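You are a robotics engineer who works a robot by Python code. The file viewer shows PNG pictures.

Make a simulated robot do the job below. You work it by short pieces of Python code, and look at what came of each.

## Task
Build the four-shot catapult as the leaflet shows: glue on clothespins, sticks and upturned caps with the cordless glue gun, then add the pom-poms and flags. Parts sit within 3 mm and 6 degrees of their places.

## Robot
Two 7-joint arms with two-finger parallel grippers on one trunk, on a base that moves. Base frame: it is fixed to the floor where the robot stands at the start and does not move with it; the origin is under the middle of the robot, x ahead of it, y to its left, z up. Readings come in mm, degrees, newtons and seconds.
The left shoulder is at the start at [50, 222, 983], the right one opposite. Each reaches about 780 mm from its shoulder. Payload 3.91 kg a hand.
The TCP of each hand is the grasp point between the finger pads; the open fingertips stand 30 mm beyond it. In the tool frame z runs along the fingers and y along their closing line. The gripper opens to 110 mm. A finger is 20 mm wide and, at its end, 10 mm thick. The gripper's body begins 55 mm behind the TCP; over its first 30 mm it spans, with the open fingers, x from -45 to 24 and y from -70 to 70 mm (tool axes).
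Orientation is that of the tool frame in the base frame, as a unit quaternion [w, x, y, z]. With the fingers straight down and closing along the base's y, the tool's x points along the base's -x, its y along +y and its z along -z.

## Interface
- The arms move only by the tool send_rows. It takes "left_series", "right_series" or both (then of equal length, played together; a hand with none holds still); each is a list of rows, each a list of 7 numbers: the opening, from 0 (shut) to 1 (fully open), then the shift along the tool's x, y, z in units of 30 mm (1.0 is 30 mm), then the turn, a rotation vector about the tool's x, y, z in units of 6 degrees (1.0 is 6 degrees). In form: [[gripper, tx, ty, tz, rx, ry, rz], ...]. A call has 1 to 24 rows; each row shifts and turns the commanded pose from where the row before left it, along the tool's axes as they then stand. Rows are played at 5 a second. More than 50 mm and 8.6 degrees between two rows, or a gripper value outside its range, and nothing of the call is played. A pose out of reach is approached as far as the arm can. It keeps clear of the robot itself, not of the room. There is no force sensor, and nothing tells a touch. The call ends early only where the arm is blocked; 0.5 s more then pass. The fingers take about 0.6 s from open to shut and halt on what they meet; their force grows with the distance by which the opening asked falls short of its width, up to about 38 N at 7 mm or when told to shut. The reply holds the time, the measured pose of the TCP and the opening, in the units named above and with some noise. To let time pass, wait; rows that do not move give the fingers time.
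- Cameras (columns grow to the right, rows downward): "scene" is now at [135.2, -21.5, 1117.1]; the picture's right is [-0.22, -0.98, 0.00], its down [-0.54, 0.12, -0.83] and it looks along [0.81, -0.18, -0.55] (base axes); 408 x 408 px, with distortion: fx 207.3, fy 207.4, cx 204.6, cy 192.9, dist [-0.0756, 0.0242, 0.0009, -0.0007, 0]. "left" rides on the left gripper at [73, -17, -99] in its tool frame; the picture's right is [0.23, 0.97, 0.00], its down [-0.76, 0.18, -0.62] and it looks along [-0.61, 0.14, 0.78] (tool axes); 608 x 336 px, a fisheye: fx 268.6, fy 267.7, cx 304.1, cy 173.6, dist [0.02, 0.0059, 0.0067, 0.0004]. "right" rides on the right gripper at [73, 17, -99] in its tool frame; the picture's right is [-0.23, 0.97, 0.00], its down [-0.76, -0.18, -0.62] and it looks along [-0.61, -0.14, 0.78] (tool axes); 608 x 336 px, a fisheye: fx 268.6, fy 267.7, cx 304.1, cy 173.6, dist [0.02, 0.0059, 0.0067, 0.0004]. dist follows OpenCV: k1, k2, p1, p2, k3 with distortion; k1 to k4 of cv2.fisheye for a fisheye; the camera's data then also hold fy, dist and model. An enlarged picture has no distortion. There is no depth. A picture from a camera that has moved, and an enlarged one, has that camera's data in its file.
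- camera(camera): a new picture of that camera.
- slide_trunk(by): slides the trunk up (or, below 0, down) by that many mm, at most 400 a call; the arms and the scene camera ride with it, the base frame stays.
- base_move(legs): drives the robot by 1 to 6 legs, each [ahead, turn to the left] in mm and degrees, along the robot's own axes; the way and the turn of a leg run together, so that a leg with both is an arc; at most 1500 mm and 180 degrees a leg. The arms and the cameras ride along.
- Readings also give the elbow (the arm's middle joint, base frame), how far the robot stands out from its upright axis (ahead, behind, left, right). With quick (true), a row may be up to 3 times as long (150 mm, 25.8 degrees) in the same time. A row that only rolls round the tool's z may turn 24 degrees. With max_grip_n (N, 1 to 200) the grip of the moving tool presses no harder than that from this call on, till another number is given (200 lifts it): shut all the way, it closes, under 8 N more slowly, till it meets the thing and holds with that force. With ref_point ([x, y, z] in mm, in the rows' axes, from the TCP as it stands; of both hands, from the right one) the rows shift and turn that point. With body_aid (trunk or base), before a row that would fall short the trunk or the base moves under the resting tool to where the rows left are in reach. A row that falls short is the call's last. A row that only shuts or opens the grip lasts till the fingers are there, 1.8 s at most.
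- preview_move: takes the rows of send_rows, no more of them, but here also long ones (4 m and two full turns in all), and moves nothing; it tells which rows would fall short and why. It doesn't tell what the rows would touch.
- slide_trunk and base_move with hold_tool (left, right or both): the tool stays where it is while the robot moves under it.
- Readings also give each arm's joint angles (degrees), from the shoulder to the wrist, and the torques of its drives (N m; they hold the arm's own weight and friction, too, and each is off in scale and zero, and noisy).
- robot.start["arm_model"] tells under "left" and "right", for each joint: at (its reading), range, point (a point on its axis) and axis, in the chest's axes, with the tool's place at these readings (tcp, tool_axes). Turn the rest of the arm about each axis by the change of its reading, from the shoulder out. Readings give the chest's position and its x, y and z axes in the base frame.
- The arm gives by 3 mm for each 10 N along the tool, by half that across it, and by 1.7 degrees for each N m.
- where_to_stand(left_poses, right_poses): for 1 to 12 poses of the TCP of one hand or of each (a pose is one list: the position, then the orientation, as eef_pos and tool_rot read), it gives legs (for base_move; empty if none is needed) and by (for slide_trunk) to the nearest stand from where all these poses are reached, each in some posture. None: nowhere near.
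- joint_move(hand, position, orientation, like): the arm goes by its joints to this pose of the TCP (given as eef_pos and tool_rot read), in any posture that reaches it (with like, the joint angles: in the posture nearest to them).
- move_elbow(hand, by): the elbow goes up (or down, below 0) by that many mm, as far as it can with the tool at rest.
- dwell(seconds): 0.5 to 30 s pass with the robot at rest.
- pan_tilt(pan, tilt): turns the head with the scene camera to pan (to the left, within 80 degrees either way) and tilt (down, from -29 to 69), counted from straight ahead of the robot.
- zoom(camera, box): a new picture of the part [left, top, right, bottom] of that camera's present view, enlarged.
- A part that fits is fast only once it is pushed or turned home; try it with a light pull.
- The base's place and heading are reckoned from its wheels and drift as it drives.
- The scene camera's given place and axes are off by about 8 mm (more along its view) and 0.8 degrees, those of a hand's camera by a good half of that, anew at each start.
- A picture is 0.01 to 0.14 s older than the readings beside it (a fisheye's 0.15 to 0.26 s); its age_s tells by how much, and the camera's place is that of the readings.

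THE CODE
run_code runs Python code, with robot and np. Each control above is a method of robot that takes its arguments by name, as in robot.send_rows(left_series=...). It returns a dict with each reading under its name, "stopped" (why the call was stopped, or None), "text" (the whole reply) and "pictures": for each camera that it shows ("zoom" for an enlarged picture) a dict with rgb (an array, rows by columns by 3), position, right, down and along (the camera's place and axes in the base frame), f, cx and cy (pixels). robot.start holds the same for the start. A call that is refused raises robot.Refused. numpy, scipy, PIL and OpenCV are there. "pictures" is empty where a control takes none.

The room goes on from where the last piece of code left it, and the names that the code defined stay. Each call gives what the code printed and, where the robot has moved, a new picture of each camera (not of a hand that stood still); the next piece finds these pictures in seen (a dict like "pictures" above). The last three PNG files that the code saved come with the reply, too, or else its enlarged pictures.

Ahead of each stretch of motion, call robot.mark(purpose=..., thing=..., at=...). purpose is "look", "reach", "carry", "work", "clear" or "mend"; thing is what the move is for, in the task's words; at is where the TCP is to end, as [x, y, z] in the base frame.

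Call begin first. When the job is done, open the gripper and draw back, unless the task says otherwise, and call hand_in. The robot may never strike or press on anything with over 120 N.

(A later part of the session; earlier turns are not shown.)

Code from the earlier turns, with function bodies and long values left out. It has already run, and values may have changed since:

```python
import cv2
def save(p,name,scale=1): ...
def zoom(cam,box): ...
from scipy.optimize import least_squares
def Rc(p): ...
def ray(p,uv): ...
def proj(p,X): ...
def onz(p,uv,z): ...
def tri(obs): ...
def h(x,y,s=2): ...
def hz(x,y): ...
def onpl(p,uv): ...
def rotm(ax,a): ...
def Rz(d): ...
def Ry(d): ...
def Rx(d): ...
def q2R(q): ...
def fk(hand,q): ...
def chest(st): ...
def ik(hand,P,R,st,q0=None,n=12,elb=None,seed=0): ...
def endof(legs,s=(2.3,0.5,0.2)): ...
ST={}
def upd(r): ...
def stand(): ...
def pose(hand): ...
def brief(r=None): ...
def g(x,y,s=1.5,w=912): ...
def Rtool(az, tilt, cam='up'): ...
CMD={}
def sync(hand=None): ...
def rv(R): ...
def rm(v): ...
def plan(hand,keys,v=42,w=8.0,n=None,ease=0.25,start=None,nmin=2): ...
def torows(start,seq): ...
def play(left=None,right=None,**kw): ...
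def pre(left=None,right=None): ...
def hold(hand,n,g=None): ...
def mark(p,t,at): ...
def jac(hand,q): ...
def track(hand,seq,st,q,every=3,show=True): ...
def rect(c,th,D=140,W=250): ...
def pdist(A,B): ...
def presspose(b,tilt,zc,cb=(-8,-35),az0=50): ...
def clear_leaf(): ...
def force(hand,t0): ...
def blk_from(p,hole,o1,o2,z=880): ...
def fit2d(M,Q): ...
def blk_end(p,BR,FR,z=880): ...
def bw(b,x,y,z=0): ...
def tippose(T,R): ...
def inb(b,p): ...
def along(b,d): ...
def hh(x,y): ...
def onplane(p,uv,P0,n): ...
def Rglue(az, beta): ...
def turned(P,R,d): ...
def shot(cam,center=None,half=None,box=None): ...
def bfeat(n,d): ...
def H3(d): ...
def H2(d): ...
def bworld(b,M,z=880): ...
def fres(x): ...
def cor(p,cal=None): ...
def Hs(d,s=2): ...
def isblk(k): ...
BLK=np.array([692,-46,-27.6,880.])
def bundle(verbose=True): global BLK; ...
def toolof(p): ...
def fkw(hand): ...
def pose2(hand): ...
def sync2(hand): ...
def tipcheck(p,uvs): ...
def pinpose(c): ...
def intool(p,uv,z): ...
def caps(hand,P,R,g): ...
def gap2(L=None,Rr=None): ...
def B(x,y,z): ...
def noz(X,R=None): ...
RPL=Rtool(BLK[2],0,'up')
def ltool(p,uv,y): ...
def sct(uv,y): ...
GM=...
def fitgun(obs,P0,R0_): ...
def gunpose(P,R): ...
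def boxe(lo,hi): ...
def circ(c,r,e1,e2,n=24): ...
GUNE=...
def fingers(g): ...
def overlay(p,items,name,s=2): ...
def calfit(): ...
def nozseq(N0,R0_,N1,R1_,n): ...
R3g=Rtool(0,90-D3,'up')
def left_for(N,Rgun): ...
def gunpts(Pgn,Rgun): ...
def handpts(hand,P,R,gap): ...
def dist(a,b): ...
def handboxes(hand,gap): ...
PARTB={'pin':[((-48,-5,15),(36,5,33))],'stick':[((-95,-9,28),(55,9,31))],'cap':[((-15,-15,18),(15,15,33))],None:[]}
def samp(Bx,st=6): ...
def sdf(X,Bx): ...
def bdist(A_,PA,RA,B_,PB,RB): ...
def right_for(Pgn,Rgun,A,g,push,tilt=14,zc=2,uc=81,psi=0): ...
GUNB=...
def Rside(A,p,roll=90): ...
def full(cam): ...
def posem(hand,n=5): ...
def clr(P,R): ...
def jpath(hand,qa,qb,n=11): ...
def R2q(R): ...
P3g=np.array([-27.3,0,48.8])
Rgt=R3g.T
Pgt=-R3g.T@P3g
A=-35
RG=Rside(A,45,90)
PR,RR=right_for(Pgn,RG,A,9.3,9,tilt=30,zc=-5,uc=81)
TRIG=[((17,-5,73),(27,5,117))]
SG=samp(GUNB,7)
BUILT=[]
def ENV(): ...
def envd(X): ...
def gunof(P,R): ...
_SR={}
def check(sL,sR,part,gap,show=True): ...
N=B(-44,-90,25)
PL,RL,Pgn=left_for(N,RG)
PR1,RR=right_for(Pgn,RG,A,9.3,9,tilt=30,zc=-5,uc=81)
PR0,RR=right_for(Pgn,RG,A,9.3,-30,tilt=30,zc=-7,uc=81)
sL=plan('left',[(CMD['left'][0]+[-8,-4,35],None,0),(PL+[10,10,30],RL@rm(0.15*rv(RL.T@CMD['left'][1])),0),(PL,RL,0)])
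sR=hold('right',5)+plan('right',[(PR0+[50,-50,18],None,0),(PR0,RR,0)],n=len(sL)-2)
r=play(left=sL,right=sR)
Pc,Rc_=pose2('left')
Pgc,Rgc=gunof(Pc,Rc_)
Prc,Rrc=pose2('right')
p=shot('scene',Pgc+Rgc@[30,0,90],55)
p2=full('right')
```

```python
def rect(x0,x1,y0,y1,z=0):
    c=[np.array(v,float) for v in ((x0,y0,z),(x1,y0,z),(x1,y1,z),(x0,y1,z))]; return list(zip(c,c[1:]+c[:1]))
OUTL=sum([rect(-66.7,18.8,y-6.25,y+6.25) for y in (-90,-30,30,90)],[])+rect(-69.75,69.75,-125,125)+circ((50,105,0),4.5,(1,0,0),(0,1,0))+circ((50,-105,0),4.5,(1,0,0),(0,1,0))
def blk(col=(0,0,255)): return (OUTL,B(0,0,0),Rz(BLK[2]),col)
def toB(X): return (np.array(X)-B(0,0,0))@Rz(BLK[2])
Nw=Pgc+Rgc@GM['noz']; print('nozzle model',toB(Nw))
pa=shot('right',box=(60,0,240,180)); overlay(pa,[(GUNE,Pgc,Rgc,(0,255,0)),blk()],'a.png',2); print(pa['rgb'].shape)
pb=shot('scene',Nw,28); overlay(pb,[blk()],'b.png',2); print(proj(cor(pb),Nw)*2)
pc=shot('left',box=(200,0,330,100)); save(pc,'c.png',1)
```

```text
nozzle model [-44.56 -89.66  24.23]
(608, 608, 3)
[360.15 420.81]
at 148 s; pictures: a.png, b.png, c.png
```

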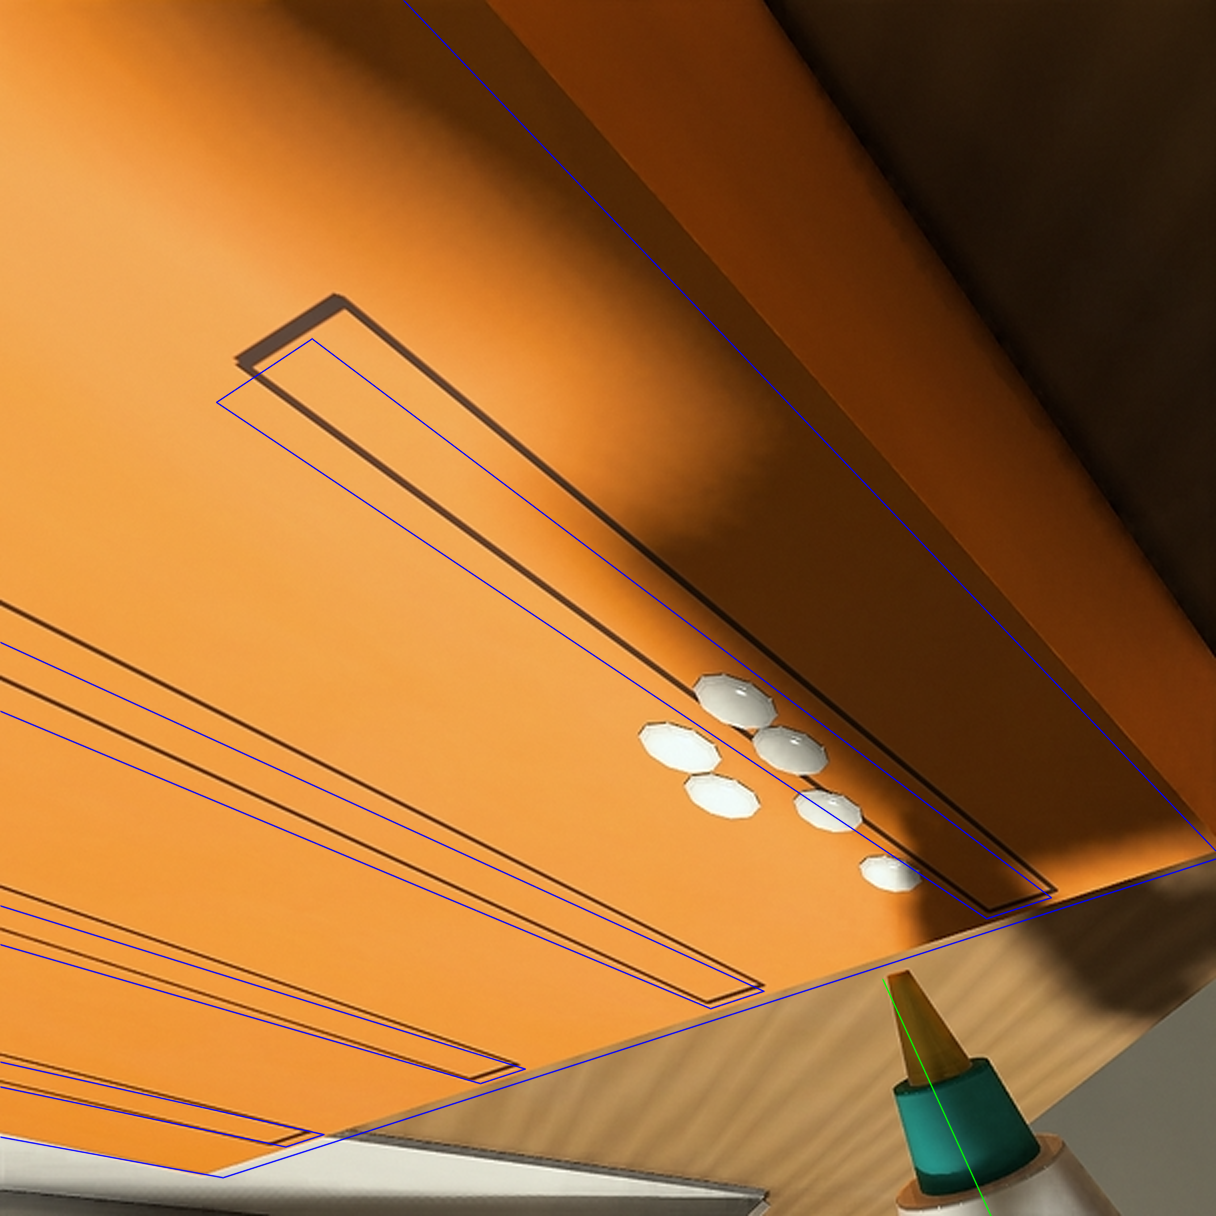

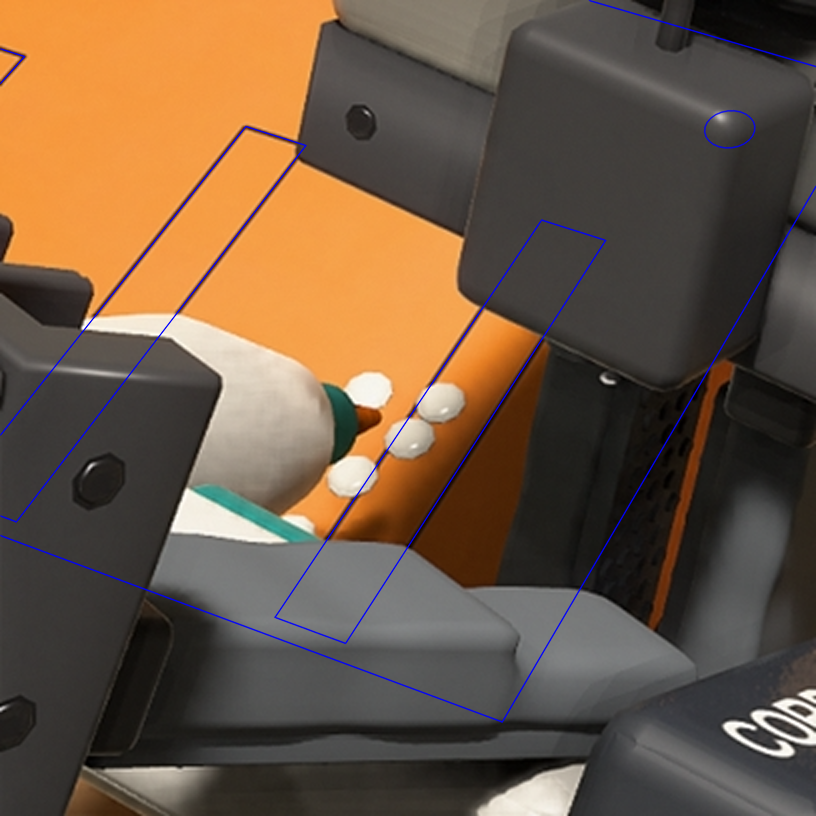

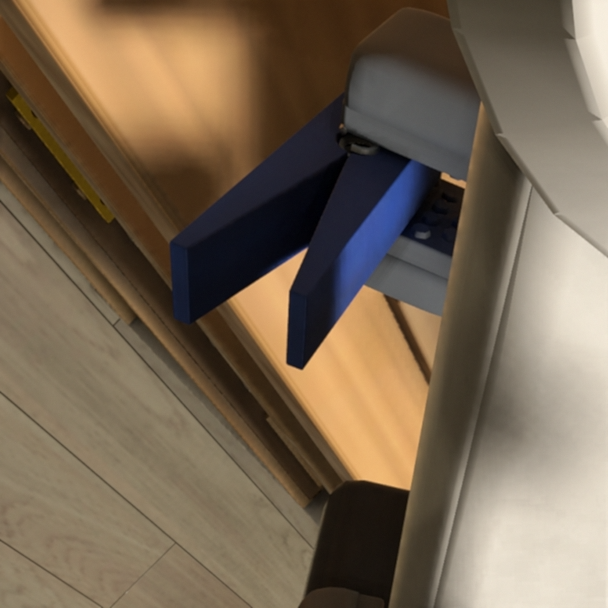

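```python
from scipy.ndimage import map_coordinates, gaussian_filter
def shiftcam(q,x):
    o=dict(q); Rr=rm(np.array(x[3:])/200); o['position']=np.array(q['position'])+x[:3]
    for k in ('right','down','along'): o[k]=Rr@np.array(q[k])
    return o
LINES=[(np.array([-65.,y+s*6.25,0]),np.array([16.,y+s*6.25,0])) for y in (-90,-30,30,90) for s in (1,-1)]+[(np.array([x,y-4.5,0]),np.array([x,y+4.5,0])) for y in (-90,-30,30,90) for x in (-66.7,18.8)]
def ridge(p,q,segs,Rmm,step=3):
    a=p['rgb'].astype(float); im=gaussian_filter(a[...,0],0.7); H_,W_=im.shape; out=[]
    for A_,B_ in segs:
        n=max(4,int(np.linalg.norm(B_-A_)/step)); X=np.linspace(A_,B_,n); Xw=bworld(BLK,X,BLK[3]); d=Rz(BLK[2])@(B_-A_)/np.linalg.norm(B_-A_); nn=np.cross([0,0,1],d)
        ok=((Xw-q['position'])@q['along'])>20
        for x in Xw[ok]:
            t=np.arange(-Rmm-1.6,Rmm+1.61,0.1); u=proj(q,x+np.outer(t,nn))
            if u.min()<2 or u[:,0].max()>W_-3 or u[:,1].max()>H_-3: continue
            pr=map_coordinates(im,[u[:,1],u[:,0]],order=1); k=16
            l,r_,c_=pr[:-2*k],pr[2*k:],pr[k:-k]; m=np.minimum(l,r_); resp=(m-c_)/(m+10); i=resp.argmax()
            if resp[i]<0.13 or abs(l[i]-r_[i])>0.3*m[i]: continue
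            col=[a[int(u[j,1]),int(u[j,0])] for j in (i,i+2*k)]
            if any(c[0]<1.35*c[2]+5 or c[0]<1.15*c[1] for c in col): continue
            w=np.clip(m[i]-pr[i:i+2*k+1]-0.5*(m[i]-c_[i]),0,None); tc=(w*t[i:i+2*k+1]).sum()/w.sum()
            uc=proj(q,x+tc*nn); tg=proj(q,x+tc*nn+d)-uc; nr=np.array([-tg[1],tg[0]])/np.linalg.norm(tg)
            out.append((x,uc,nr,np.linalg.norm(x-q['position'])/q['f']))
    return out
def fitcam(pics,segs=None,x0=None,Rs=(5,2.5,1.2),wr=0.6,wt=0.1,verbose=True):
    x=np.zeros(6) if x0 is None else np.array(x0,float); qs=[cor(p) for p in pics]; segs=segs or LINES
    for Rmm in Rs:
        ob=[ridge(p,shiftcam(q,x),segs,Rmm) for p,q in zip(pics,qs)]
        def f(x):
            e=[wt*x[:3],wr*x[3:]]
            for q,o in zip(qs,ob):
                if len(o)>1:
                    u=proj(shiftcam(q,x),np.array([k[0] for k in o])); e.append(((u-np.array([k[1] for k in o]))*np.array([k[2] for k in o])).sum(1)*np.array([k[3] for k in o]))
            return np.concatenate(e)
        so=least_squares(f,x,loss='soft_l1',f_scale=0.3); x=so.x
    if verbose: print('fitcam n',[len(o) for o in ob],'x',x,'mad',round(np.median(np.abs(so.fun[6:])),3))
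    return x
def ov2(p,x,items,name,s=2):
    im=cv2.resize(np.ascontiguousarray(p['rgb']).astype(np.uint8),None,fx=s,fy=s,interpolation=cv2.INTER_CUBIC); q=shiftcam(cor(p),x)
    for E,P,R,col in items:
        for a,b in E:
            X=np.linspace(a,b,6)@R.T+P
            if (((X-q['position'])@q['along'])<5).any(): continue
            cv2.polylines(im,[np.int32(((proj(q,X)+.5)*s-.5)*16)],False,col,1,cv2.LINE_AA,4)
    save(im,name)
pa2=shot('right',box=(0,40,150,190))
xr=fitcam([pa,pa2]); ov2(pa,xr,[blk()],'a.png')
xs=fitcam([pb],wr=3,wt=1)
X,res=tri([(shiftcam(cor(pa),xr),h(898,971)),(cor(pb),h(379,417))]); print(toB(X),res,'in gun',(X-Pgc)@Rgc)
```

```text
fitcam n [171, 135] x [-0.36  3.37  4.97 -4.18 -4.57  2.61] mad 0.07
fitcam n [45] x [ 0.1   0.03 -0.05 -0.01  0.   -0.01] mad 0.072
[-44.12 -92.88  26.67] [0.3 0.3] in gun [ 97.89  -2.35 131.88]
at 148 s; pictures: a.png
```

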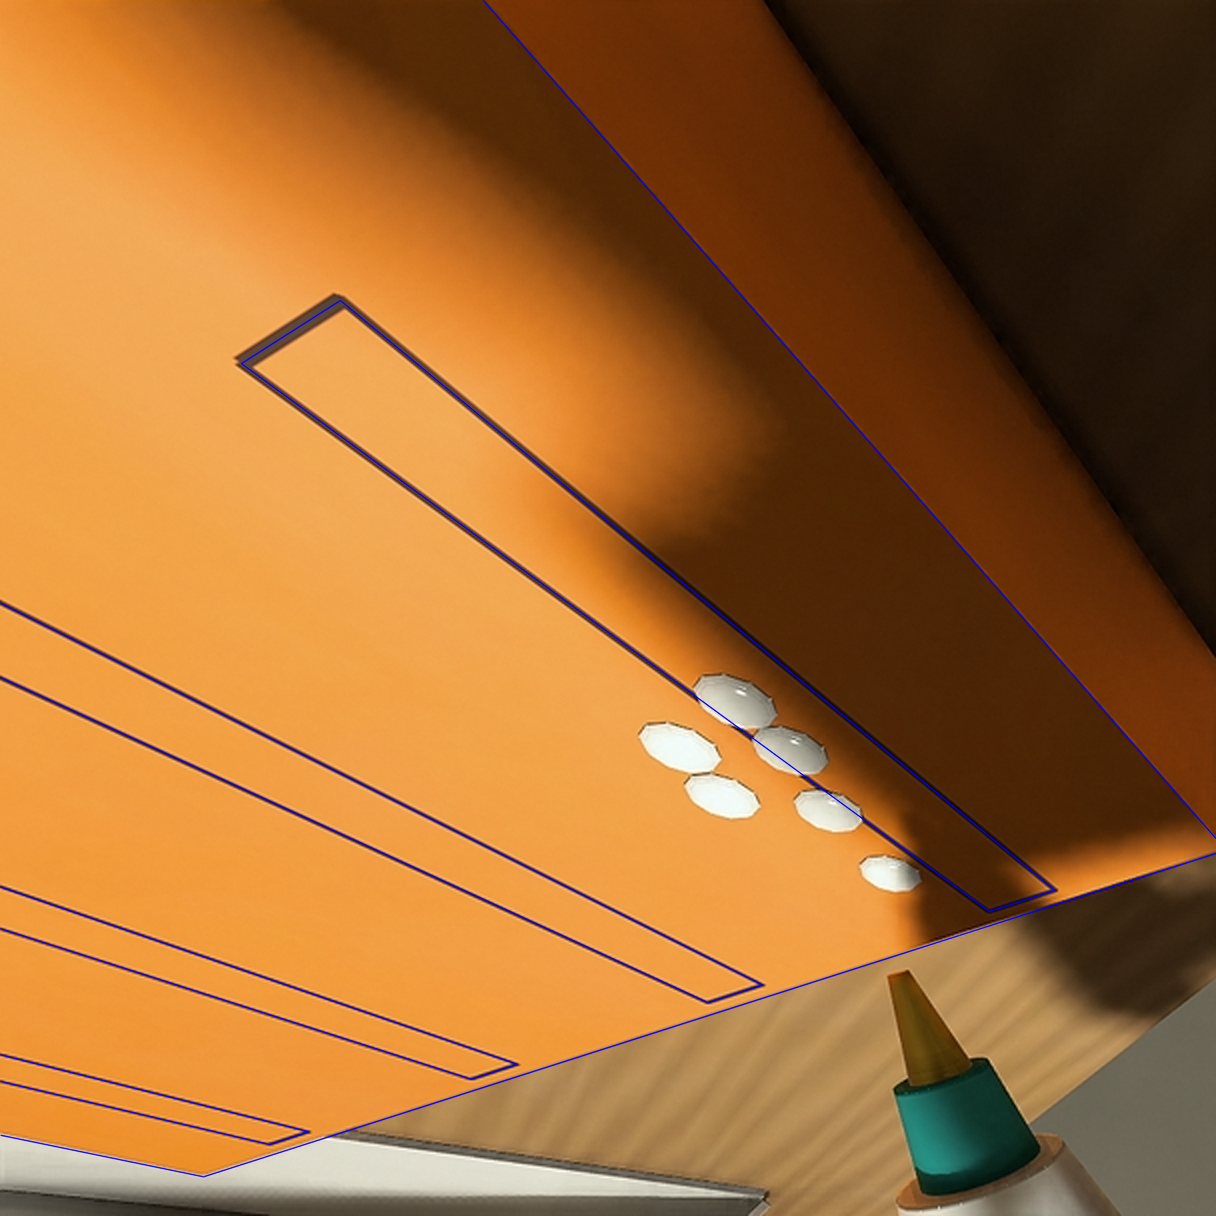

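```python
FITS=[(pa,xr)]
GM['noz']=(98,-1.5,132.2)
N=B(-44,-90,24); PL,RL,Pgn=left_for(N,RG)
def RP(Pgn,push,g=9.3,uc=81,zc=-7): return right_for(Pgn,RG,A,g,push,tilt=30,zc=zc,uc=uc)
sR=plan('right',[(*RP(Pgn,-6),0),(*RP(Pgn,5),0)],n=5)
sL=plan('left',[(PL,RL,0)],n=3)
check(sL,sR,'pin',9.3)
mark('work','glue gun trigger',sR[-1][0])
r=play(left=sL,right=sR)
pb2=shot('scene',Nw,28); save(pb2,'b.png',2)
pa3=shot('right',box=(60,0,240,180)); xr3=fitcam([pa3],x0=xr); ov2(pa3,xr3,[blk()],'a.png',1)
```

```text
gun-env      22  21  20  20  20
fing-env     24  30  40  47  50
part-env     24  23  25  30  32
fing-gun     22  22  22  15  12
fing-trig    25  16   5  -2  -4
part-gun     19  13  10   8   8
body-gun     23  23  23  23  23
fing-Lhand   24  18  14  12  11
body-Lhand   22  19  17  17  17
left t 149.7 at [ 485.8 -124.3  992.7] err [-0.09  0.28  1.29] rot err [ 0.1 -0.2  0.2] gap 26.7 q [34.4, 3.0, -47.2, 124.2, 56.6, -92.3, -83.7] elb [263.6, 125.3, 909.2]
right t 149.7 at [ 530.5 -136.1  947.7] err [-2.57 -2.96 -1.32] rot err [-0.1 -0.2 -0.1] gap 9.3 q [53.8, 58.3, -56.2, 125.8, -80.7, 83.1, 129.2] elb [602.1, -474.0, 1056.7]
fitcam n [60] x [ 1.72 10.73 -0.97 -0.87 -0.03  0.12] mad 0.016
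at 150 s; pictures: scene, right, left, b.png, a.png
```

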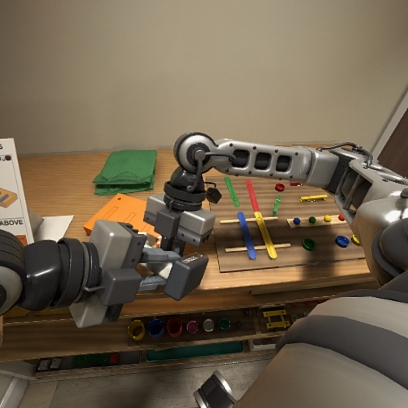

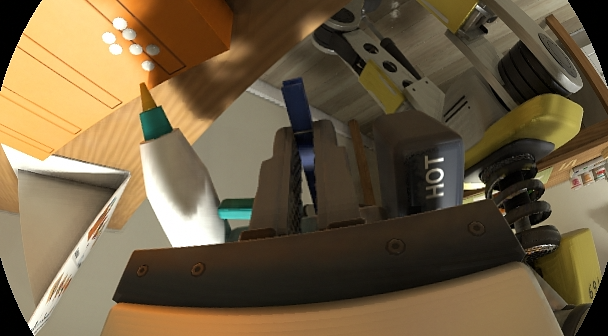

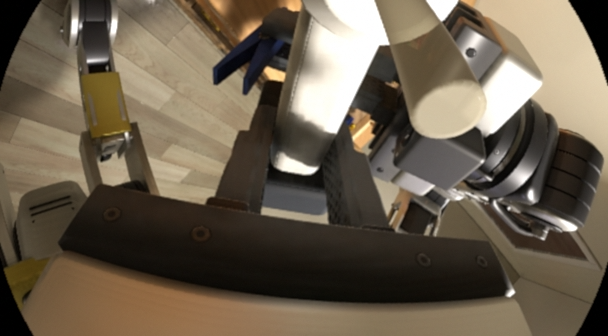

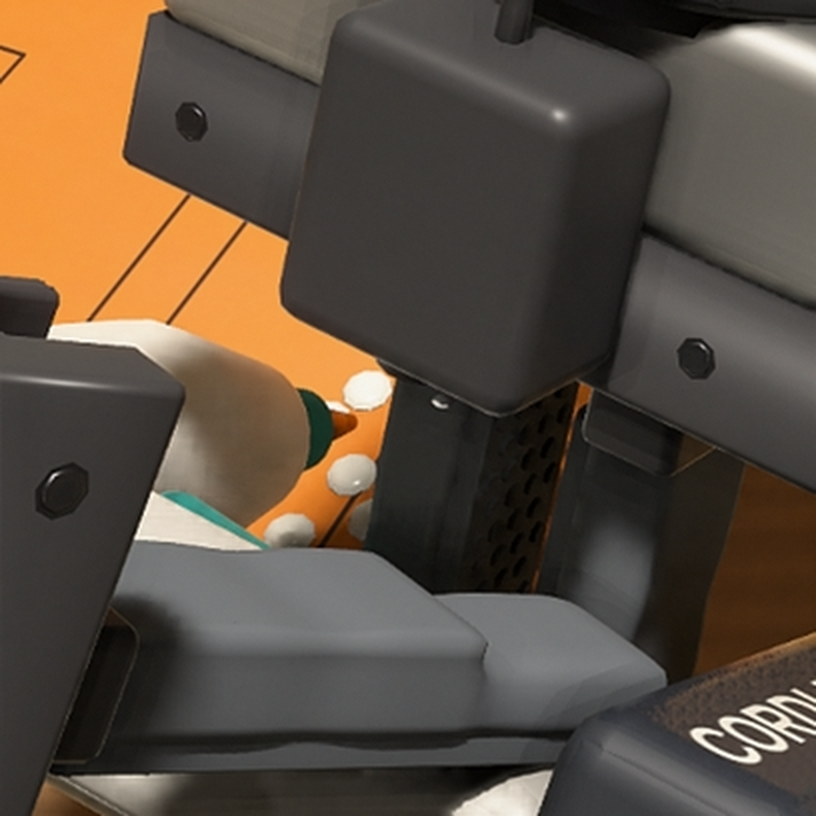

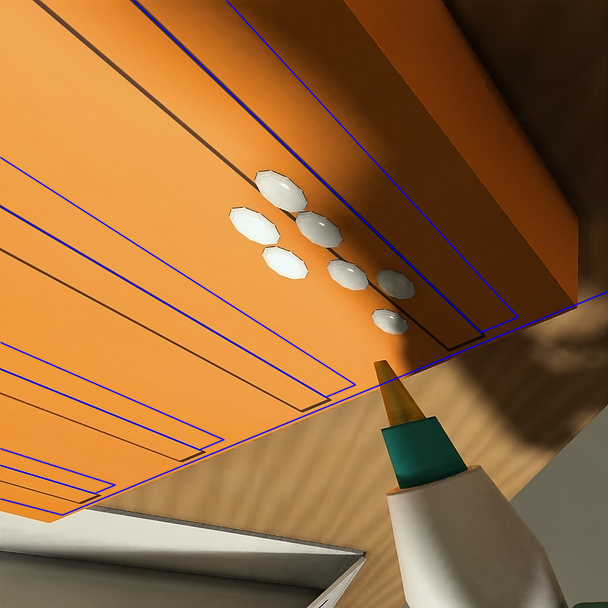

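```python
ub=Rz(BLK[2])[:,0]; vb=Rz(BLK[2])[:,1]; ez=np.array([0,0,1.])
def both_shift(d,n):
    return plan('left',[(CMD['left'][0]+d,None)],n=n),plan('right',[(CMD['right'][0]+d,None)],n=n)
sL,sR=both_shift(40*ub,7)
PLe=sL[-1][0]; nv=RG[:,0]
Ppark=left_for(B(-95,-25,75),RG)[0]
sL2=plan('left',[(PLe-22*nv,None,0),(PLe-62*nv+12*vb,None,0),(Ppark,RL,0)],start=sL[-1],v=34)
Pplace=B(18-35.8,-90,33); 
sR2=[sR[-1]]*2+plan('right',[(sR[-1][0]+22*ub+[0,0,-2],None,0),(Pplace+[0,0,22]-25*vb,RPL@rm(0.3*rv(RPL.T@RR)),0),(Pplace+[0,0,9],RPL,0)],start=sR[-1],v=30)
o_=check(sL+sL2,sR+sR2,'pin',9.3)
track('left',sL+sL2,stand(),ST['left_joint angles'],every=50); track('right',sR+sR2,stand(),ST['right_joint angles'],every=50)
if np.delete(o_,4,1).min()>4:
    mark('work','glue on the blue outline',sL[-1][0]); play(left=sL,right=sR)
    mark('carry','blue clothespin',Pplace); r=play(left=sL2,right=sR2)
    pa=shot('right',box=(190,0,410,220)); pa2=shot('right',box=(40,0,240,200))
    overlay(pa,[blk()],'a.png',2)
```

```text
gun-env      20  20  20  20  20  20  20  27  44  64  69  74  76  76  76  76
fing-env     49  46  42  39  38  38  38  38  38  38  36  32  28  22  15  12
part-env     31  30  29  29  29  29  29  29  29  29  26  21  18  16  11   9
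fing-gun     12  12  12  12  12  12  12  22  20  41  76  96  99  95  84  79
fing-trig    -4  -4  -4  -4  -4  -4  -4   5  27  66  99  99  99  99  99  99
part-gun      8   8   8   8   8   8   8  10  20  29  49  74  90  89  83  81
body-gun     23  23  23  23  23  23  23  23  22  31  58  74  76  71  60  54
fing-Lhand   11  11  11  11  11  11  11  14  25  58  92  99  99  99  99  99
body-Lhand   17  17  17  17  17  17  17  17  22  50  88  99  99  99  96  91
[ 469.98  -43.5  1042.41] [ 54  27 -48 128  84 -78 -80] 0.0 [ 243.47  255.02 1002.34]
[ 630.51 -119.59  921.87] [ 78  48 -83 113 -98  91 124] 0.0 [ 643.53 -408.   1108.67]
left t 151.6 at [ 520.3 -142.   992. ] err [-1.22  0.75  0.59] rot err [ 0.1 -0.3  0.3] gap 26.7 q [37.1, -2.1, -48.5, 115.5, 54.5, -90.1, -86.1] elb [288.0, 107.1, 918.9]
right t 151.6 at [ 566.8 -153.7  948.1] err [-1.9  -2.39 -0.92] rot err [-0.1 -0.2 -0.1] gap 9.3 q [53.4, 61.9, -54.5, 120.5, -77.4, 84.8, 120.9] elb [597.8, -493.1, 1066.1]
left t 153.9 at [ 471.6  -44.  1042.7] err [ 1.62 -0.5   0.29] rot err [ 0.1 -0.1  0. ] gap 26.7 q [41.2, 11.6, -33.1, 126.8, 74.2, -98.3, -84.1] elb [257.7, 181.1, 939.7]
right t 153.9 at [ 629.8 -123.8  919.7] err [-0.71 -4.21 -2.17] rot err [-0.2 -0.3  0.1] gap 9.3 q [64.4, 46.0, -66.3, 112.7, -104.8, 101.0, 121.0] elb [628.6, -405.6, 1060.7]
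at 154 s; pictures: scene, right, left, a.png
```

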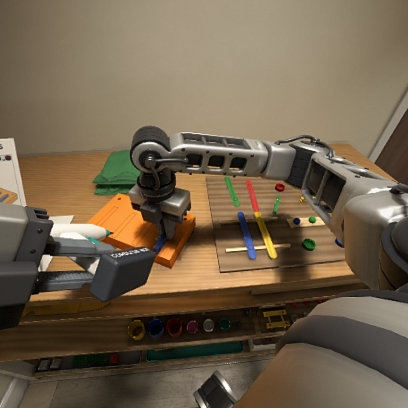

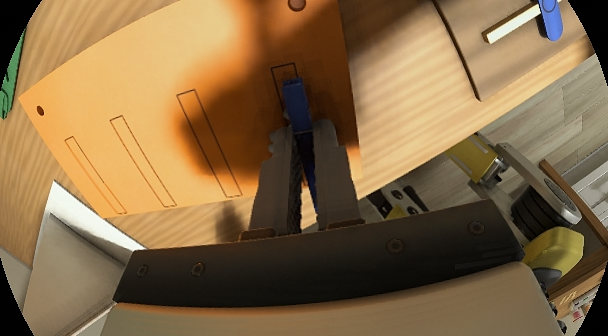

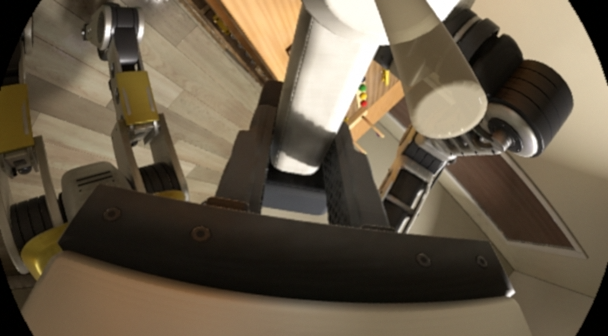

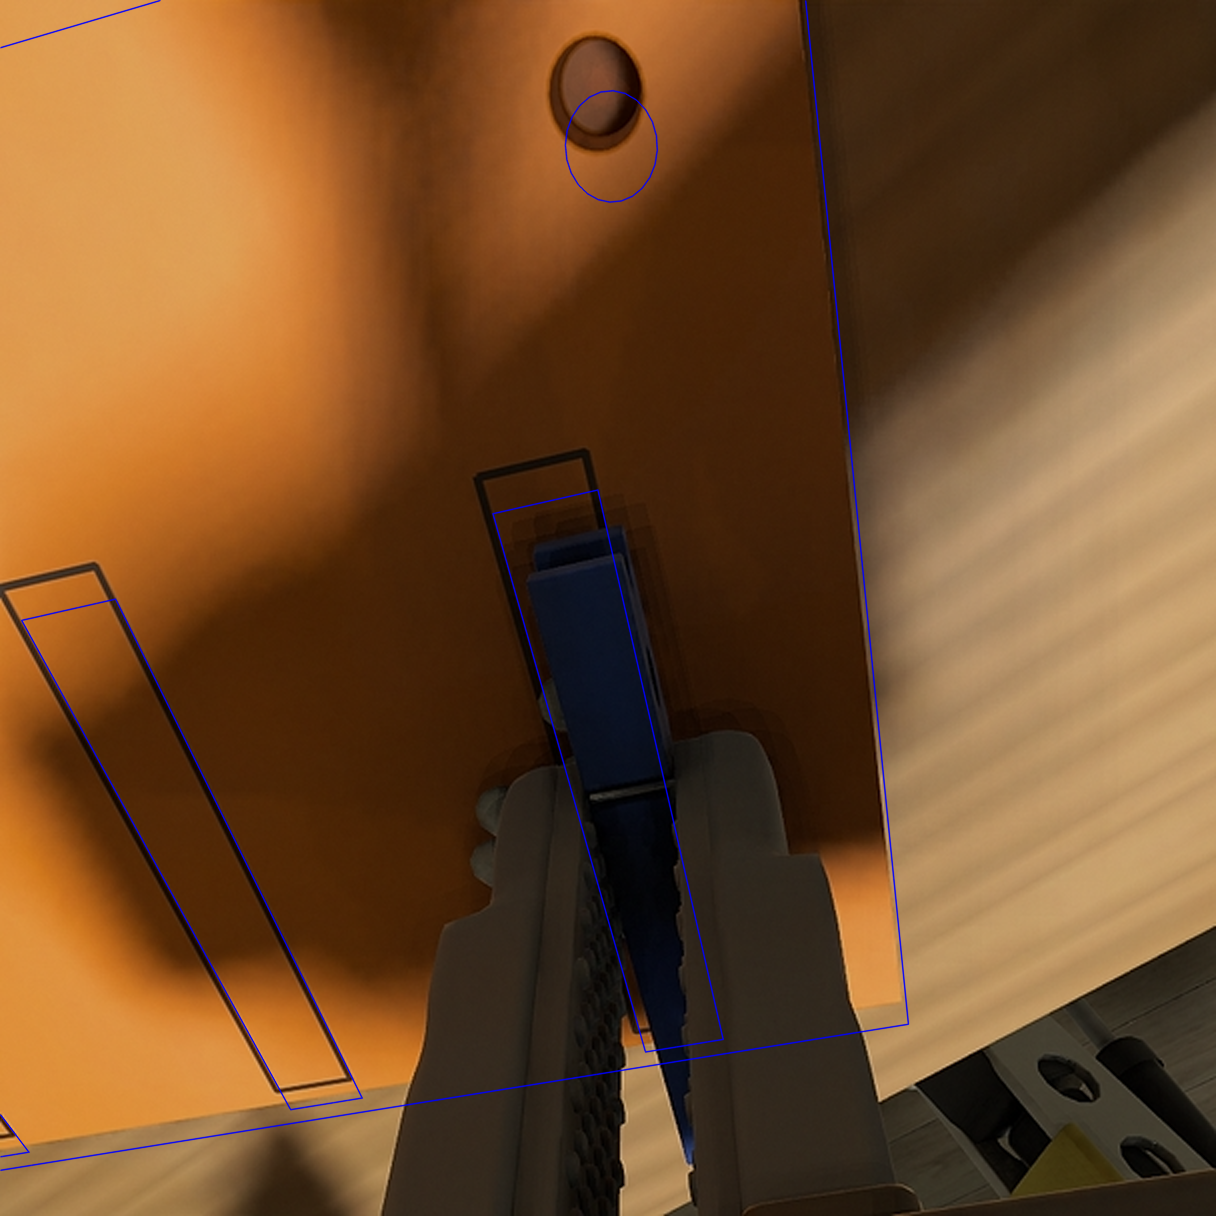

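```python
def fitms(pics,segs=None,verbose=True):
    segs=segs or LINES; best=None; qs=[cor(p) for p in pics]
    for dx,dy in ((0,0),(-4,0),(4,0),(0,-4),(0,4)):
        x=fitcam(pics,segs,x0=np.r_[dx*ub+dy*vb,0,0,0],Rs=(4,2,1.2),verbose=False)
        sc=0
        for p,q in zip(pics,qs):
            o=ridge(p,shiftcam(q,x),segs,0.6)
            if len(o)>1:
                u=proj(shiftcam(q,x),np.array([k[0] for k in o])); e=((u-np.array([k[1] for k in o]))*np.array([k[2] for k in o])).sum(1)*np.array([k[3] for k in o]); sc+=(np.abs(e)<0.25).sum()
        if best is None or sc>best[0]: best=(sc,x)
    if verbose: print('fit',best)
    return best[1]
def toolfix(p,x):
    P,R=toolof(p); c=cor(p)['position']; Rr=rm(np.array(x[3:])/200); return c+x[:3]+Rr@(P-c),Rr@R
x=fitms([pa,pa2]); Pt_,Rt_=toolfix(pa,x); print('TCP in block',toB(Pt_),'rot',np.degrees(rv(Rz(-BLK[2])@Rt_@Rtool(0,0,'up').T)))
PINE=boxe((35.8-84,-5,21.1),(35.8,5,33))
ov2(pa,x,[blk(),(PINE,Pt_,Rt_,(0,255,0))],'a.png')
pb=shot('scene',B(-24,-90,10),24); overlay(pb,[blk(),(PINE,Pt_,Rt_,(0,255,0))],'b.png',2)
print(toB(Pt_+Rt_@[35.8,0,33]),toB(Pt_+Rt_@[35.8-84,0,33]))
```

```text
fit (np.int64(239), array([-4.  ,  1.46,  0.13, -0.06,  0.1 ,  0.05]))
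TCP in block [-22.9  -94.69  42.03] rot [-0.01 -0.26  0.19]
[ 13.05 -94.57   9.19] [-70.94 -94.85   8.81]
at 154 s; pictures: a.png, b.png
```

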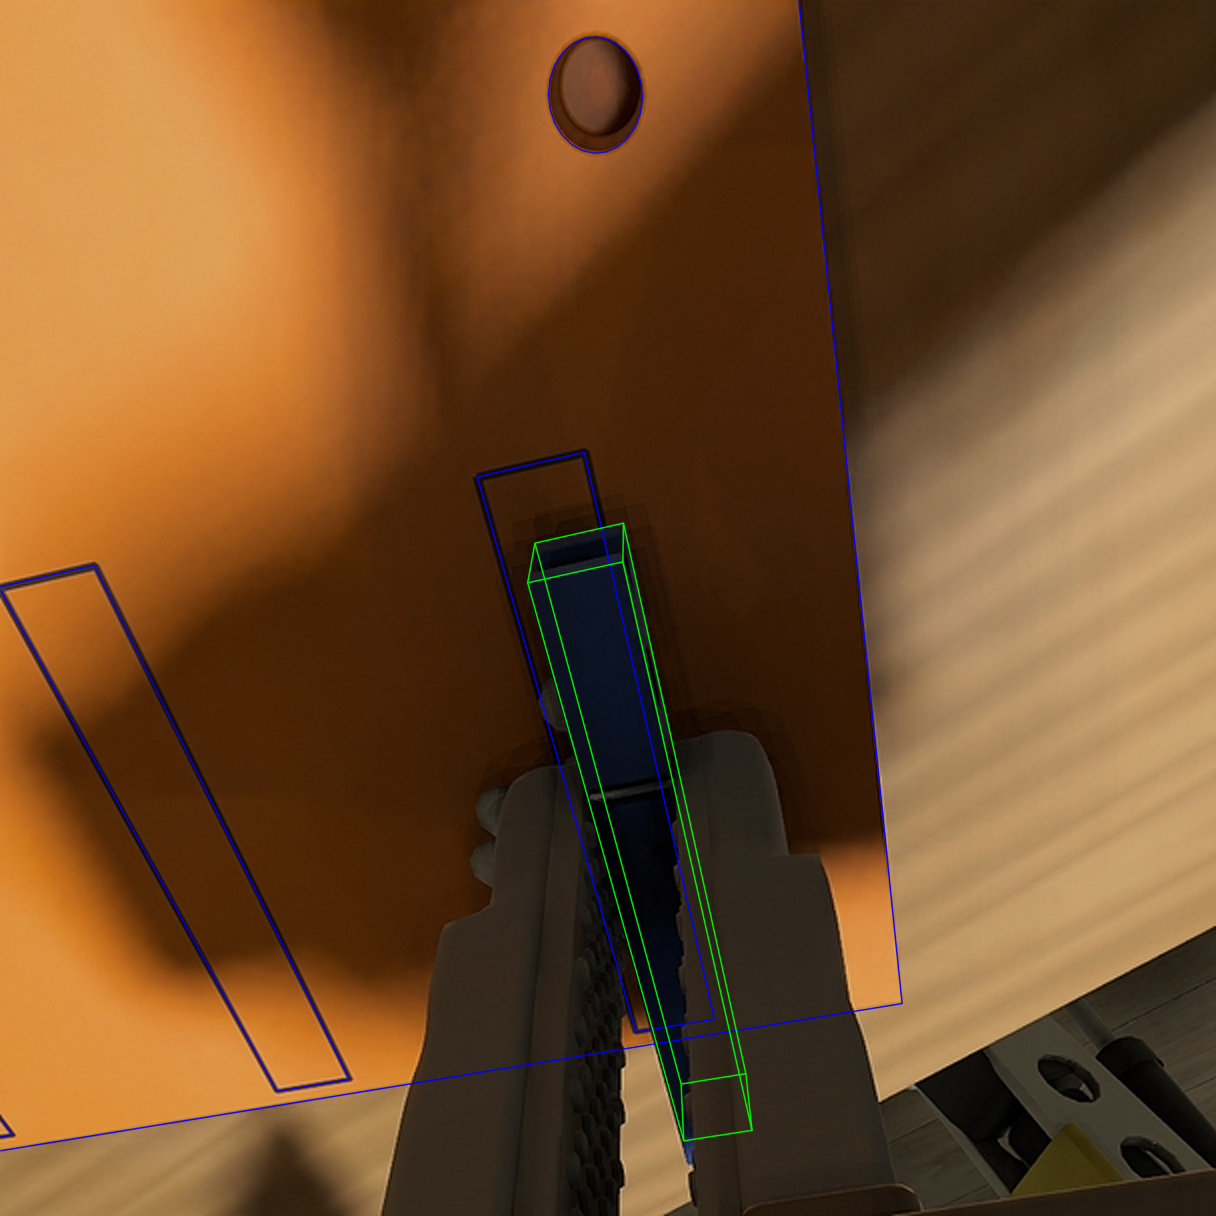

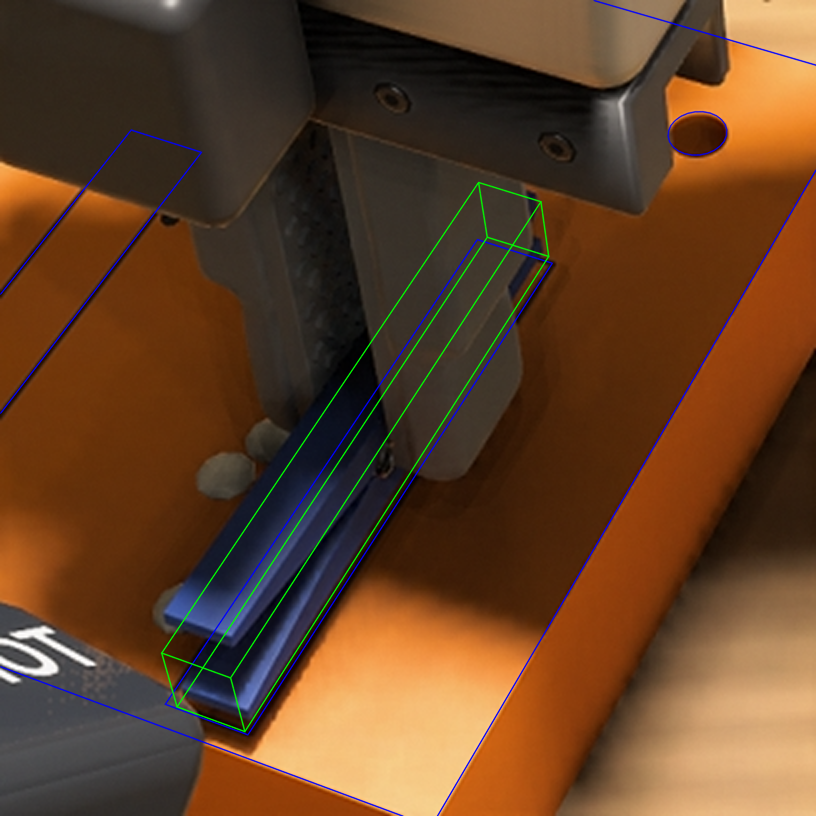

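```python
def dB(d): return Rz(BLK[2])@np.array(d,float)
P0,R0c=CMD['right']
s=plan('right',[(P0+dB([4.25,4.7,-3]),R0c,0),(P0+dB([4.25,4.7,-6.5]),R0c,0)],n=3)
r=play(right=s)
def look(boxes=((190,0,410,220),(40,0,240,200)),segs=None,ms=True):
    pics=[shot('right',box=b) for b in boxes]; x=fitms(pics,segs); P,R=toolfix(pics[0],x)
    print('TCP in block',toB(P),'rot',np.degrees(rv(Rz(-BLK[2])@R@Rtool(0,0,'up').T)),'cmd',toB(CMD['right'][0])); return pics,x,P,R
pics,x,Pt_,Rt_=look(); PINE=boxe((36.2-83,-5,21.1),(36.2,5,33)); ov2(pics[0],x,[blk(),(PINE,Pt_,Rt_,(0,255,0))],'a.png',1)
T0=np.array(ST['right_joint torques'])
```

```text
right t 154.7 at [ 632.6 -120.7  915.7] err [-3.83 -3.37  0.33] rot err [-0.2 -0.2  0.2] gap 9.3 q [64.0, 45.7, -66.6, 111.1, -105.5, 100.1, 119.7] elb [626.7, -404.9, 1058.8]
fit (np.int64(214), array([-3.78,  1.82,  1.18, -0.01, -0.1 , -0.02]))
TCP in block [-18.8  -89.85  36.04] rot [ 0.07 -0.22  0.27] cmd [-13.55 -85.3   35.5 ]
at 155 s; pictures: scene, right, a.png
```

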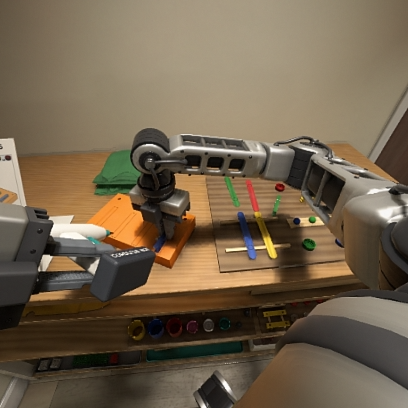

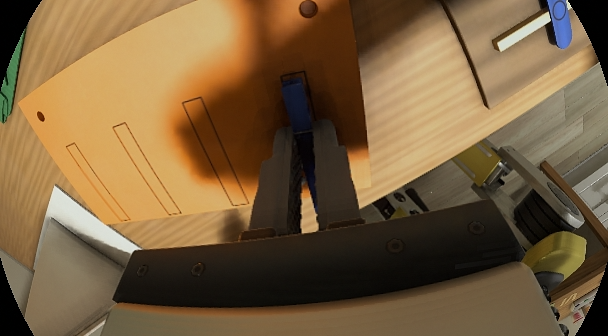

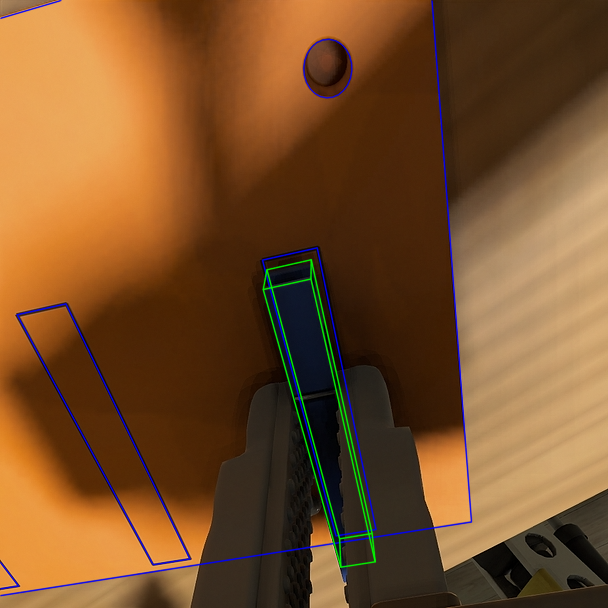

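```python
P0,R0c=CMD['right']
mark('work','blue clothespin',P0+[0,0,-5])
r=play(right=plan('right',[(P0+[0,0,-5.5],R0c,0)],n=3))
pics,x,Pt_,Rt_=look(); print(force('right',T0))
r=upd(robot.dwell(seconds=4))
pics,x,Pt_,Rt_=look(); print(force('right',T0)); ov2(pics[0],x,[blk(),(PINE,Pt_,Rt_,(0,255,0))],'a.png',1)
pb=shot('scene',B(-24,-90,10),24); save(pb,'b.png',2)
```

```text
right t 155.5 at [ 634.5 -121.   913. ] err [-1.93 -3.67  3.13] rot err [-0.1 -0.2  0.1] gap 9.3 q [63.7, 45.7, -66.7, 111.0, -105.9, 99.8, 119.6] elb [629.5, -407.9, 1059.9]
fit (np.int64(208), array([-4.74,  2.13,  0.46, -0.22, -0.12,  0.01]))
TCP in block [-17.96 -89.38  32.41] rot [ 0.14 -0.25  0.23] cmd [-13.55 -85.3   30.  ]
[ 1.54 -2.42  6.38]
fit (np.int64(205), array([-4.82,  2.06,  0.43, -0.11, -0.19, -0.02]))
TCP in block [-17.96 -89.38  32.43] rot [ 0.12 -0.29  0.2 ] cmd [-13.55 -85.3   30.  ]
[ 1.43 -2.55  6.71]
at 160 s; pictures: scene, a.png, b.png
```

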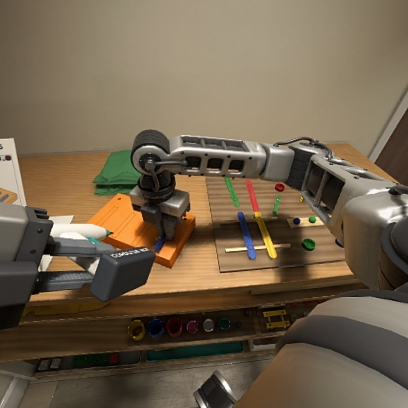

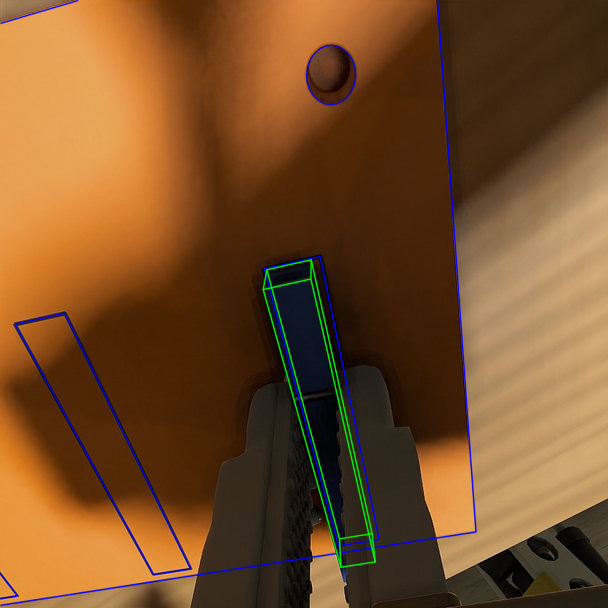

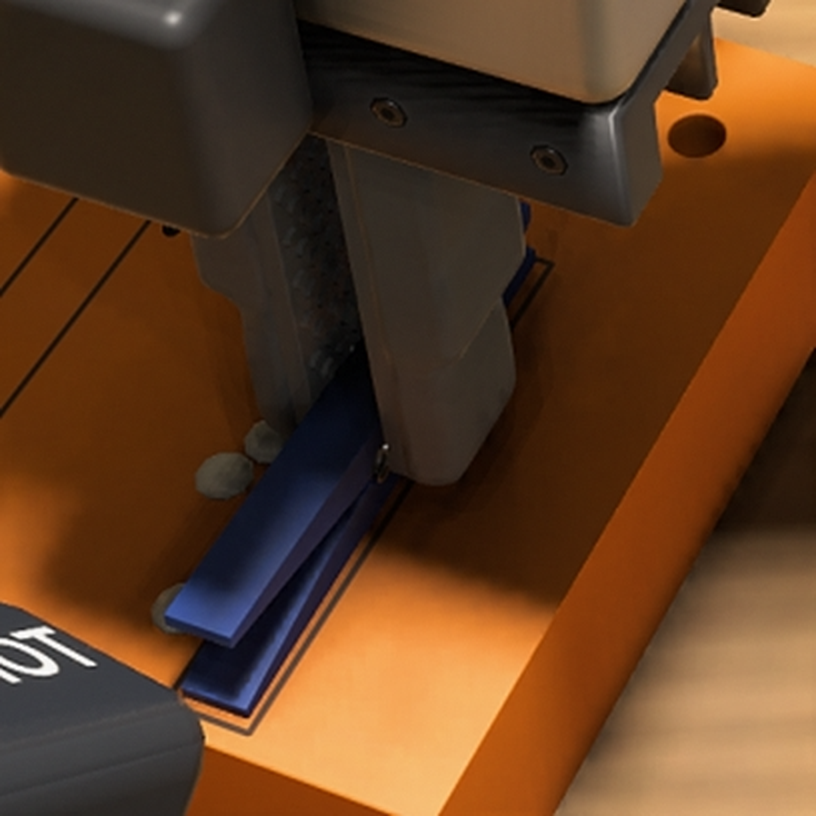

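```python
P0,R0c=CMD['right']
r=play(right=plan('right',[(P0+[0,0,3.6],R0c,0)],n=2))
pics,x,Pt_,Rt_=look(); print(force('right',T0))
pb2=shot('scene',B(-24,-90,10),24); save(pb2,'b.png',2)
```

```text
right t 160.2 at [ 634.5 -120.8  913. ] err [-1.93 -3.47 -0.47] rot err [-0.3 -0.2  0.1] gap 9.3 q [63.8, 45.5, -66.8, 110.8, -105.8, 100.0, 119.6] elb [627.2, -402.9, 1061.4]
fit (np.int64(205), array([-4.31,  1.27, -0.71, -0.03, -0.21,  0.16]))
TCP in block [-17.95 -89.33  32.46] rot [ 0.02 -0.29  0.21] cmd [-13.55 -85.3   33.6 ]
[ 1.04 -1.91 -3.68]
at 160 s; pictures: scene, b.png
```

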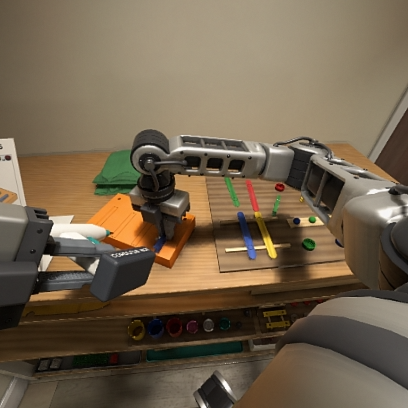

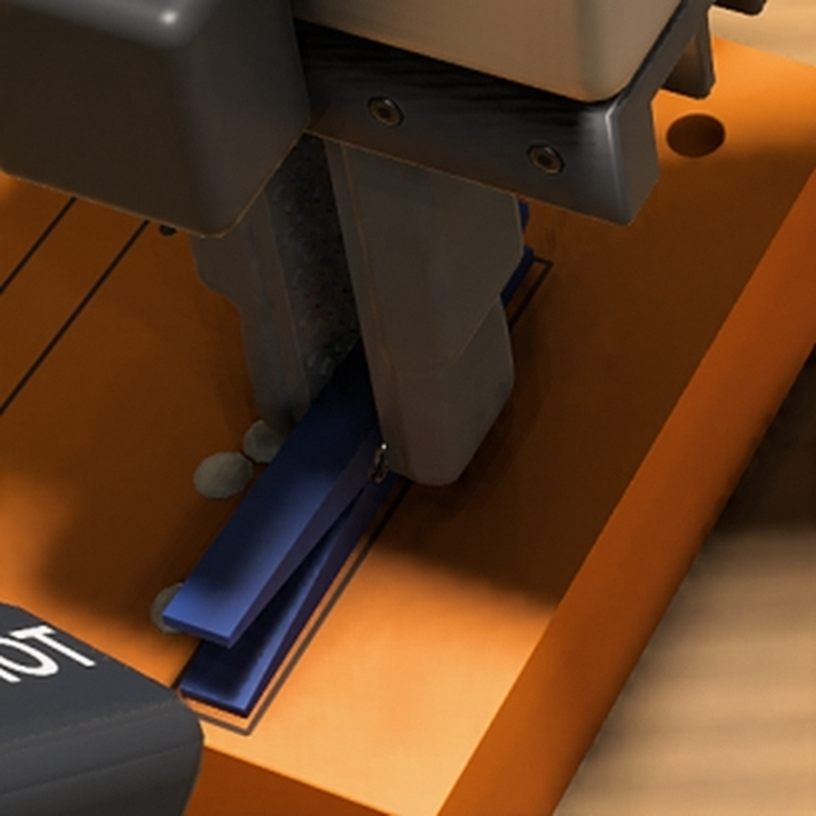

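```python
BUILT.append(((-66,-95,0),(18,-85,17)))
OFFR=np.array([4.6,4.3,-0.5])
cg,azg_,_,_=pinpose('g'); print(cg,azg_)
def dirv(az): return np.array([np.cos(np.radians(az)),np.sin(np.radians(az)),0])
Ph=np.r_[cg[:2],883.5+32]+5.3*dirv(azg_)+[2,3,0]; Rh=Rtool(azg_,0,'up')
P0,R0c=CMD['right']
rel=[(P0+[0,0,-1.5],R0c,.2),(P0+[0,0,-1.5],R0c,.24)]
s=plan('right',[(P0+[0,0,26],R0c,.24),(P0+[20,-60,52],None,.25),(Ph+[-10,40,22],Rh,.27),(Ph,Rh,.27)],start=rel[-1])
pre(right=rel+s)
mark('clear','blue clothespin',P0+[0,0,26]); play(right=rel)
mark('reach','green clothespin',Ph); r=play(right=s)
pb=shot('scene',B(-24,-90,10),24); overlay(pb,[blk()],'b.png',2)
pa=shot('right',box=(200,0,400,200)); save(pa,'a.png',2)
```

```text
[ 733.52 -431.06  865.42] -30.76203174260219
right 13 rows: every row is in reach
right t 160.7 at [ 634.5 -119.4  912.6] err [-1.93 -2.07  0.63] rot err [-0.2 -0.2  0.1] gap 26.0 q [63.7, 45.5, -66.8, 110.8, -105.9, 99.9, 119.6] elb [627.2, -402.9, 1061.4]
right t 163.5 at [ 738.  -433.6  917.1] err [-2.07 -2.83  1.6 ] rot err [ 0.1 -0.   0.1] gap 29.3 q [53.6, 95.5, -64.4, 102.0, -88.9, 78.8, 70.2] elb [508.9, -597.7, 1162.9]
at 164 s; pictures: scene, right, b.png, a.png
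```

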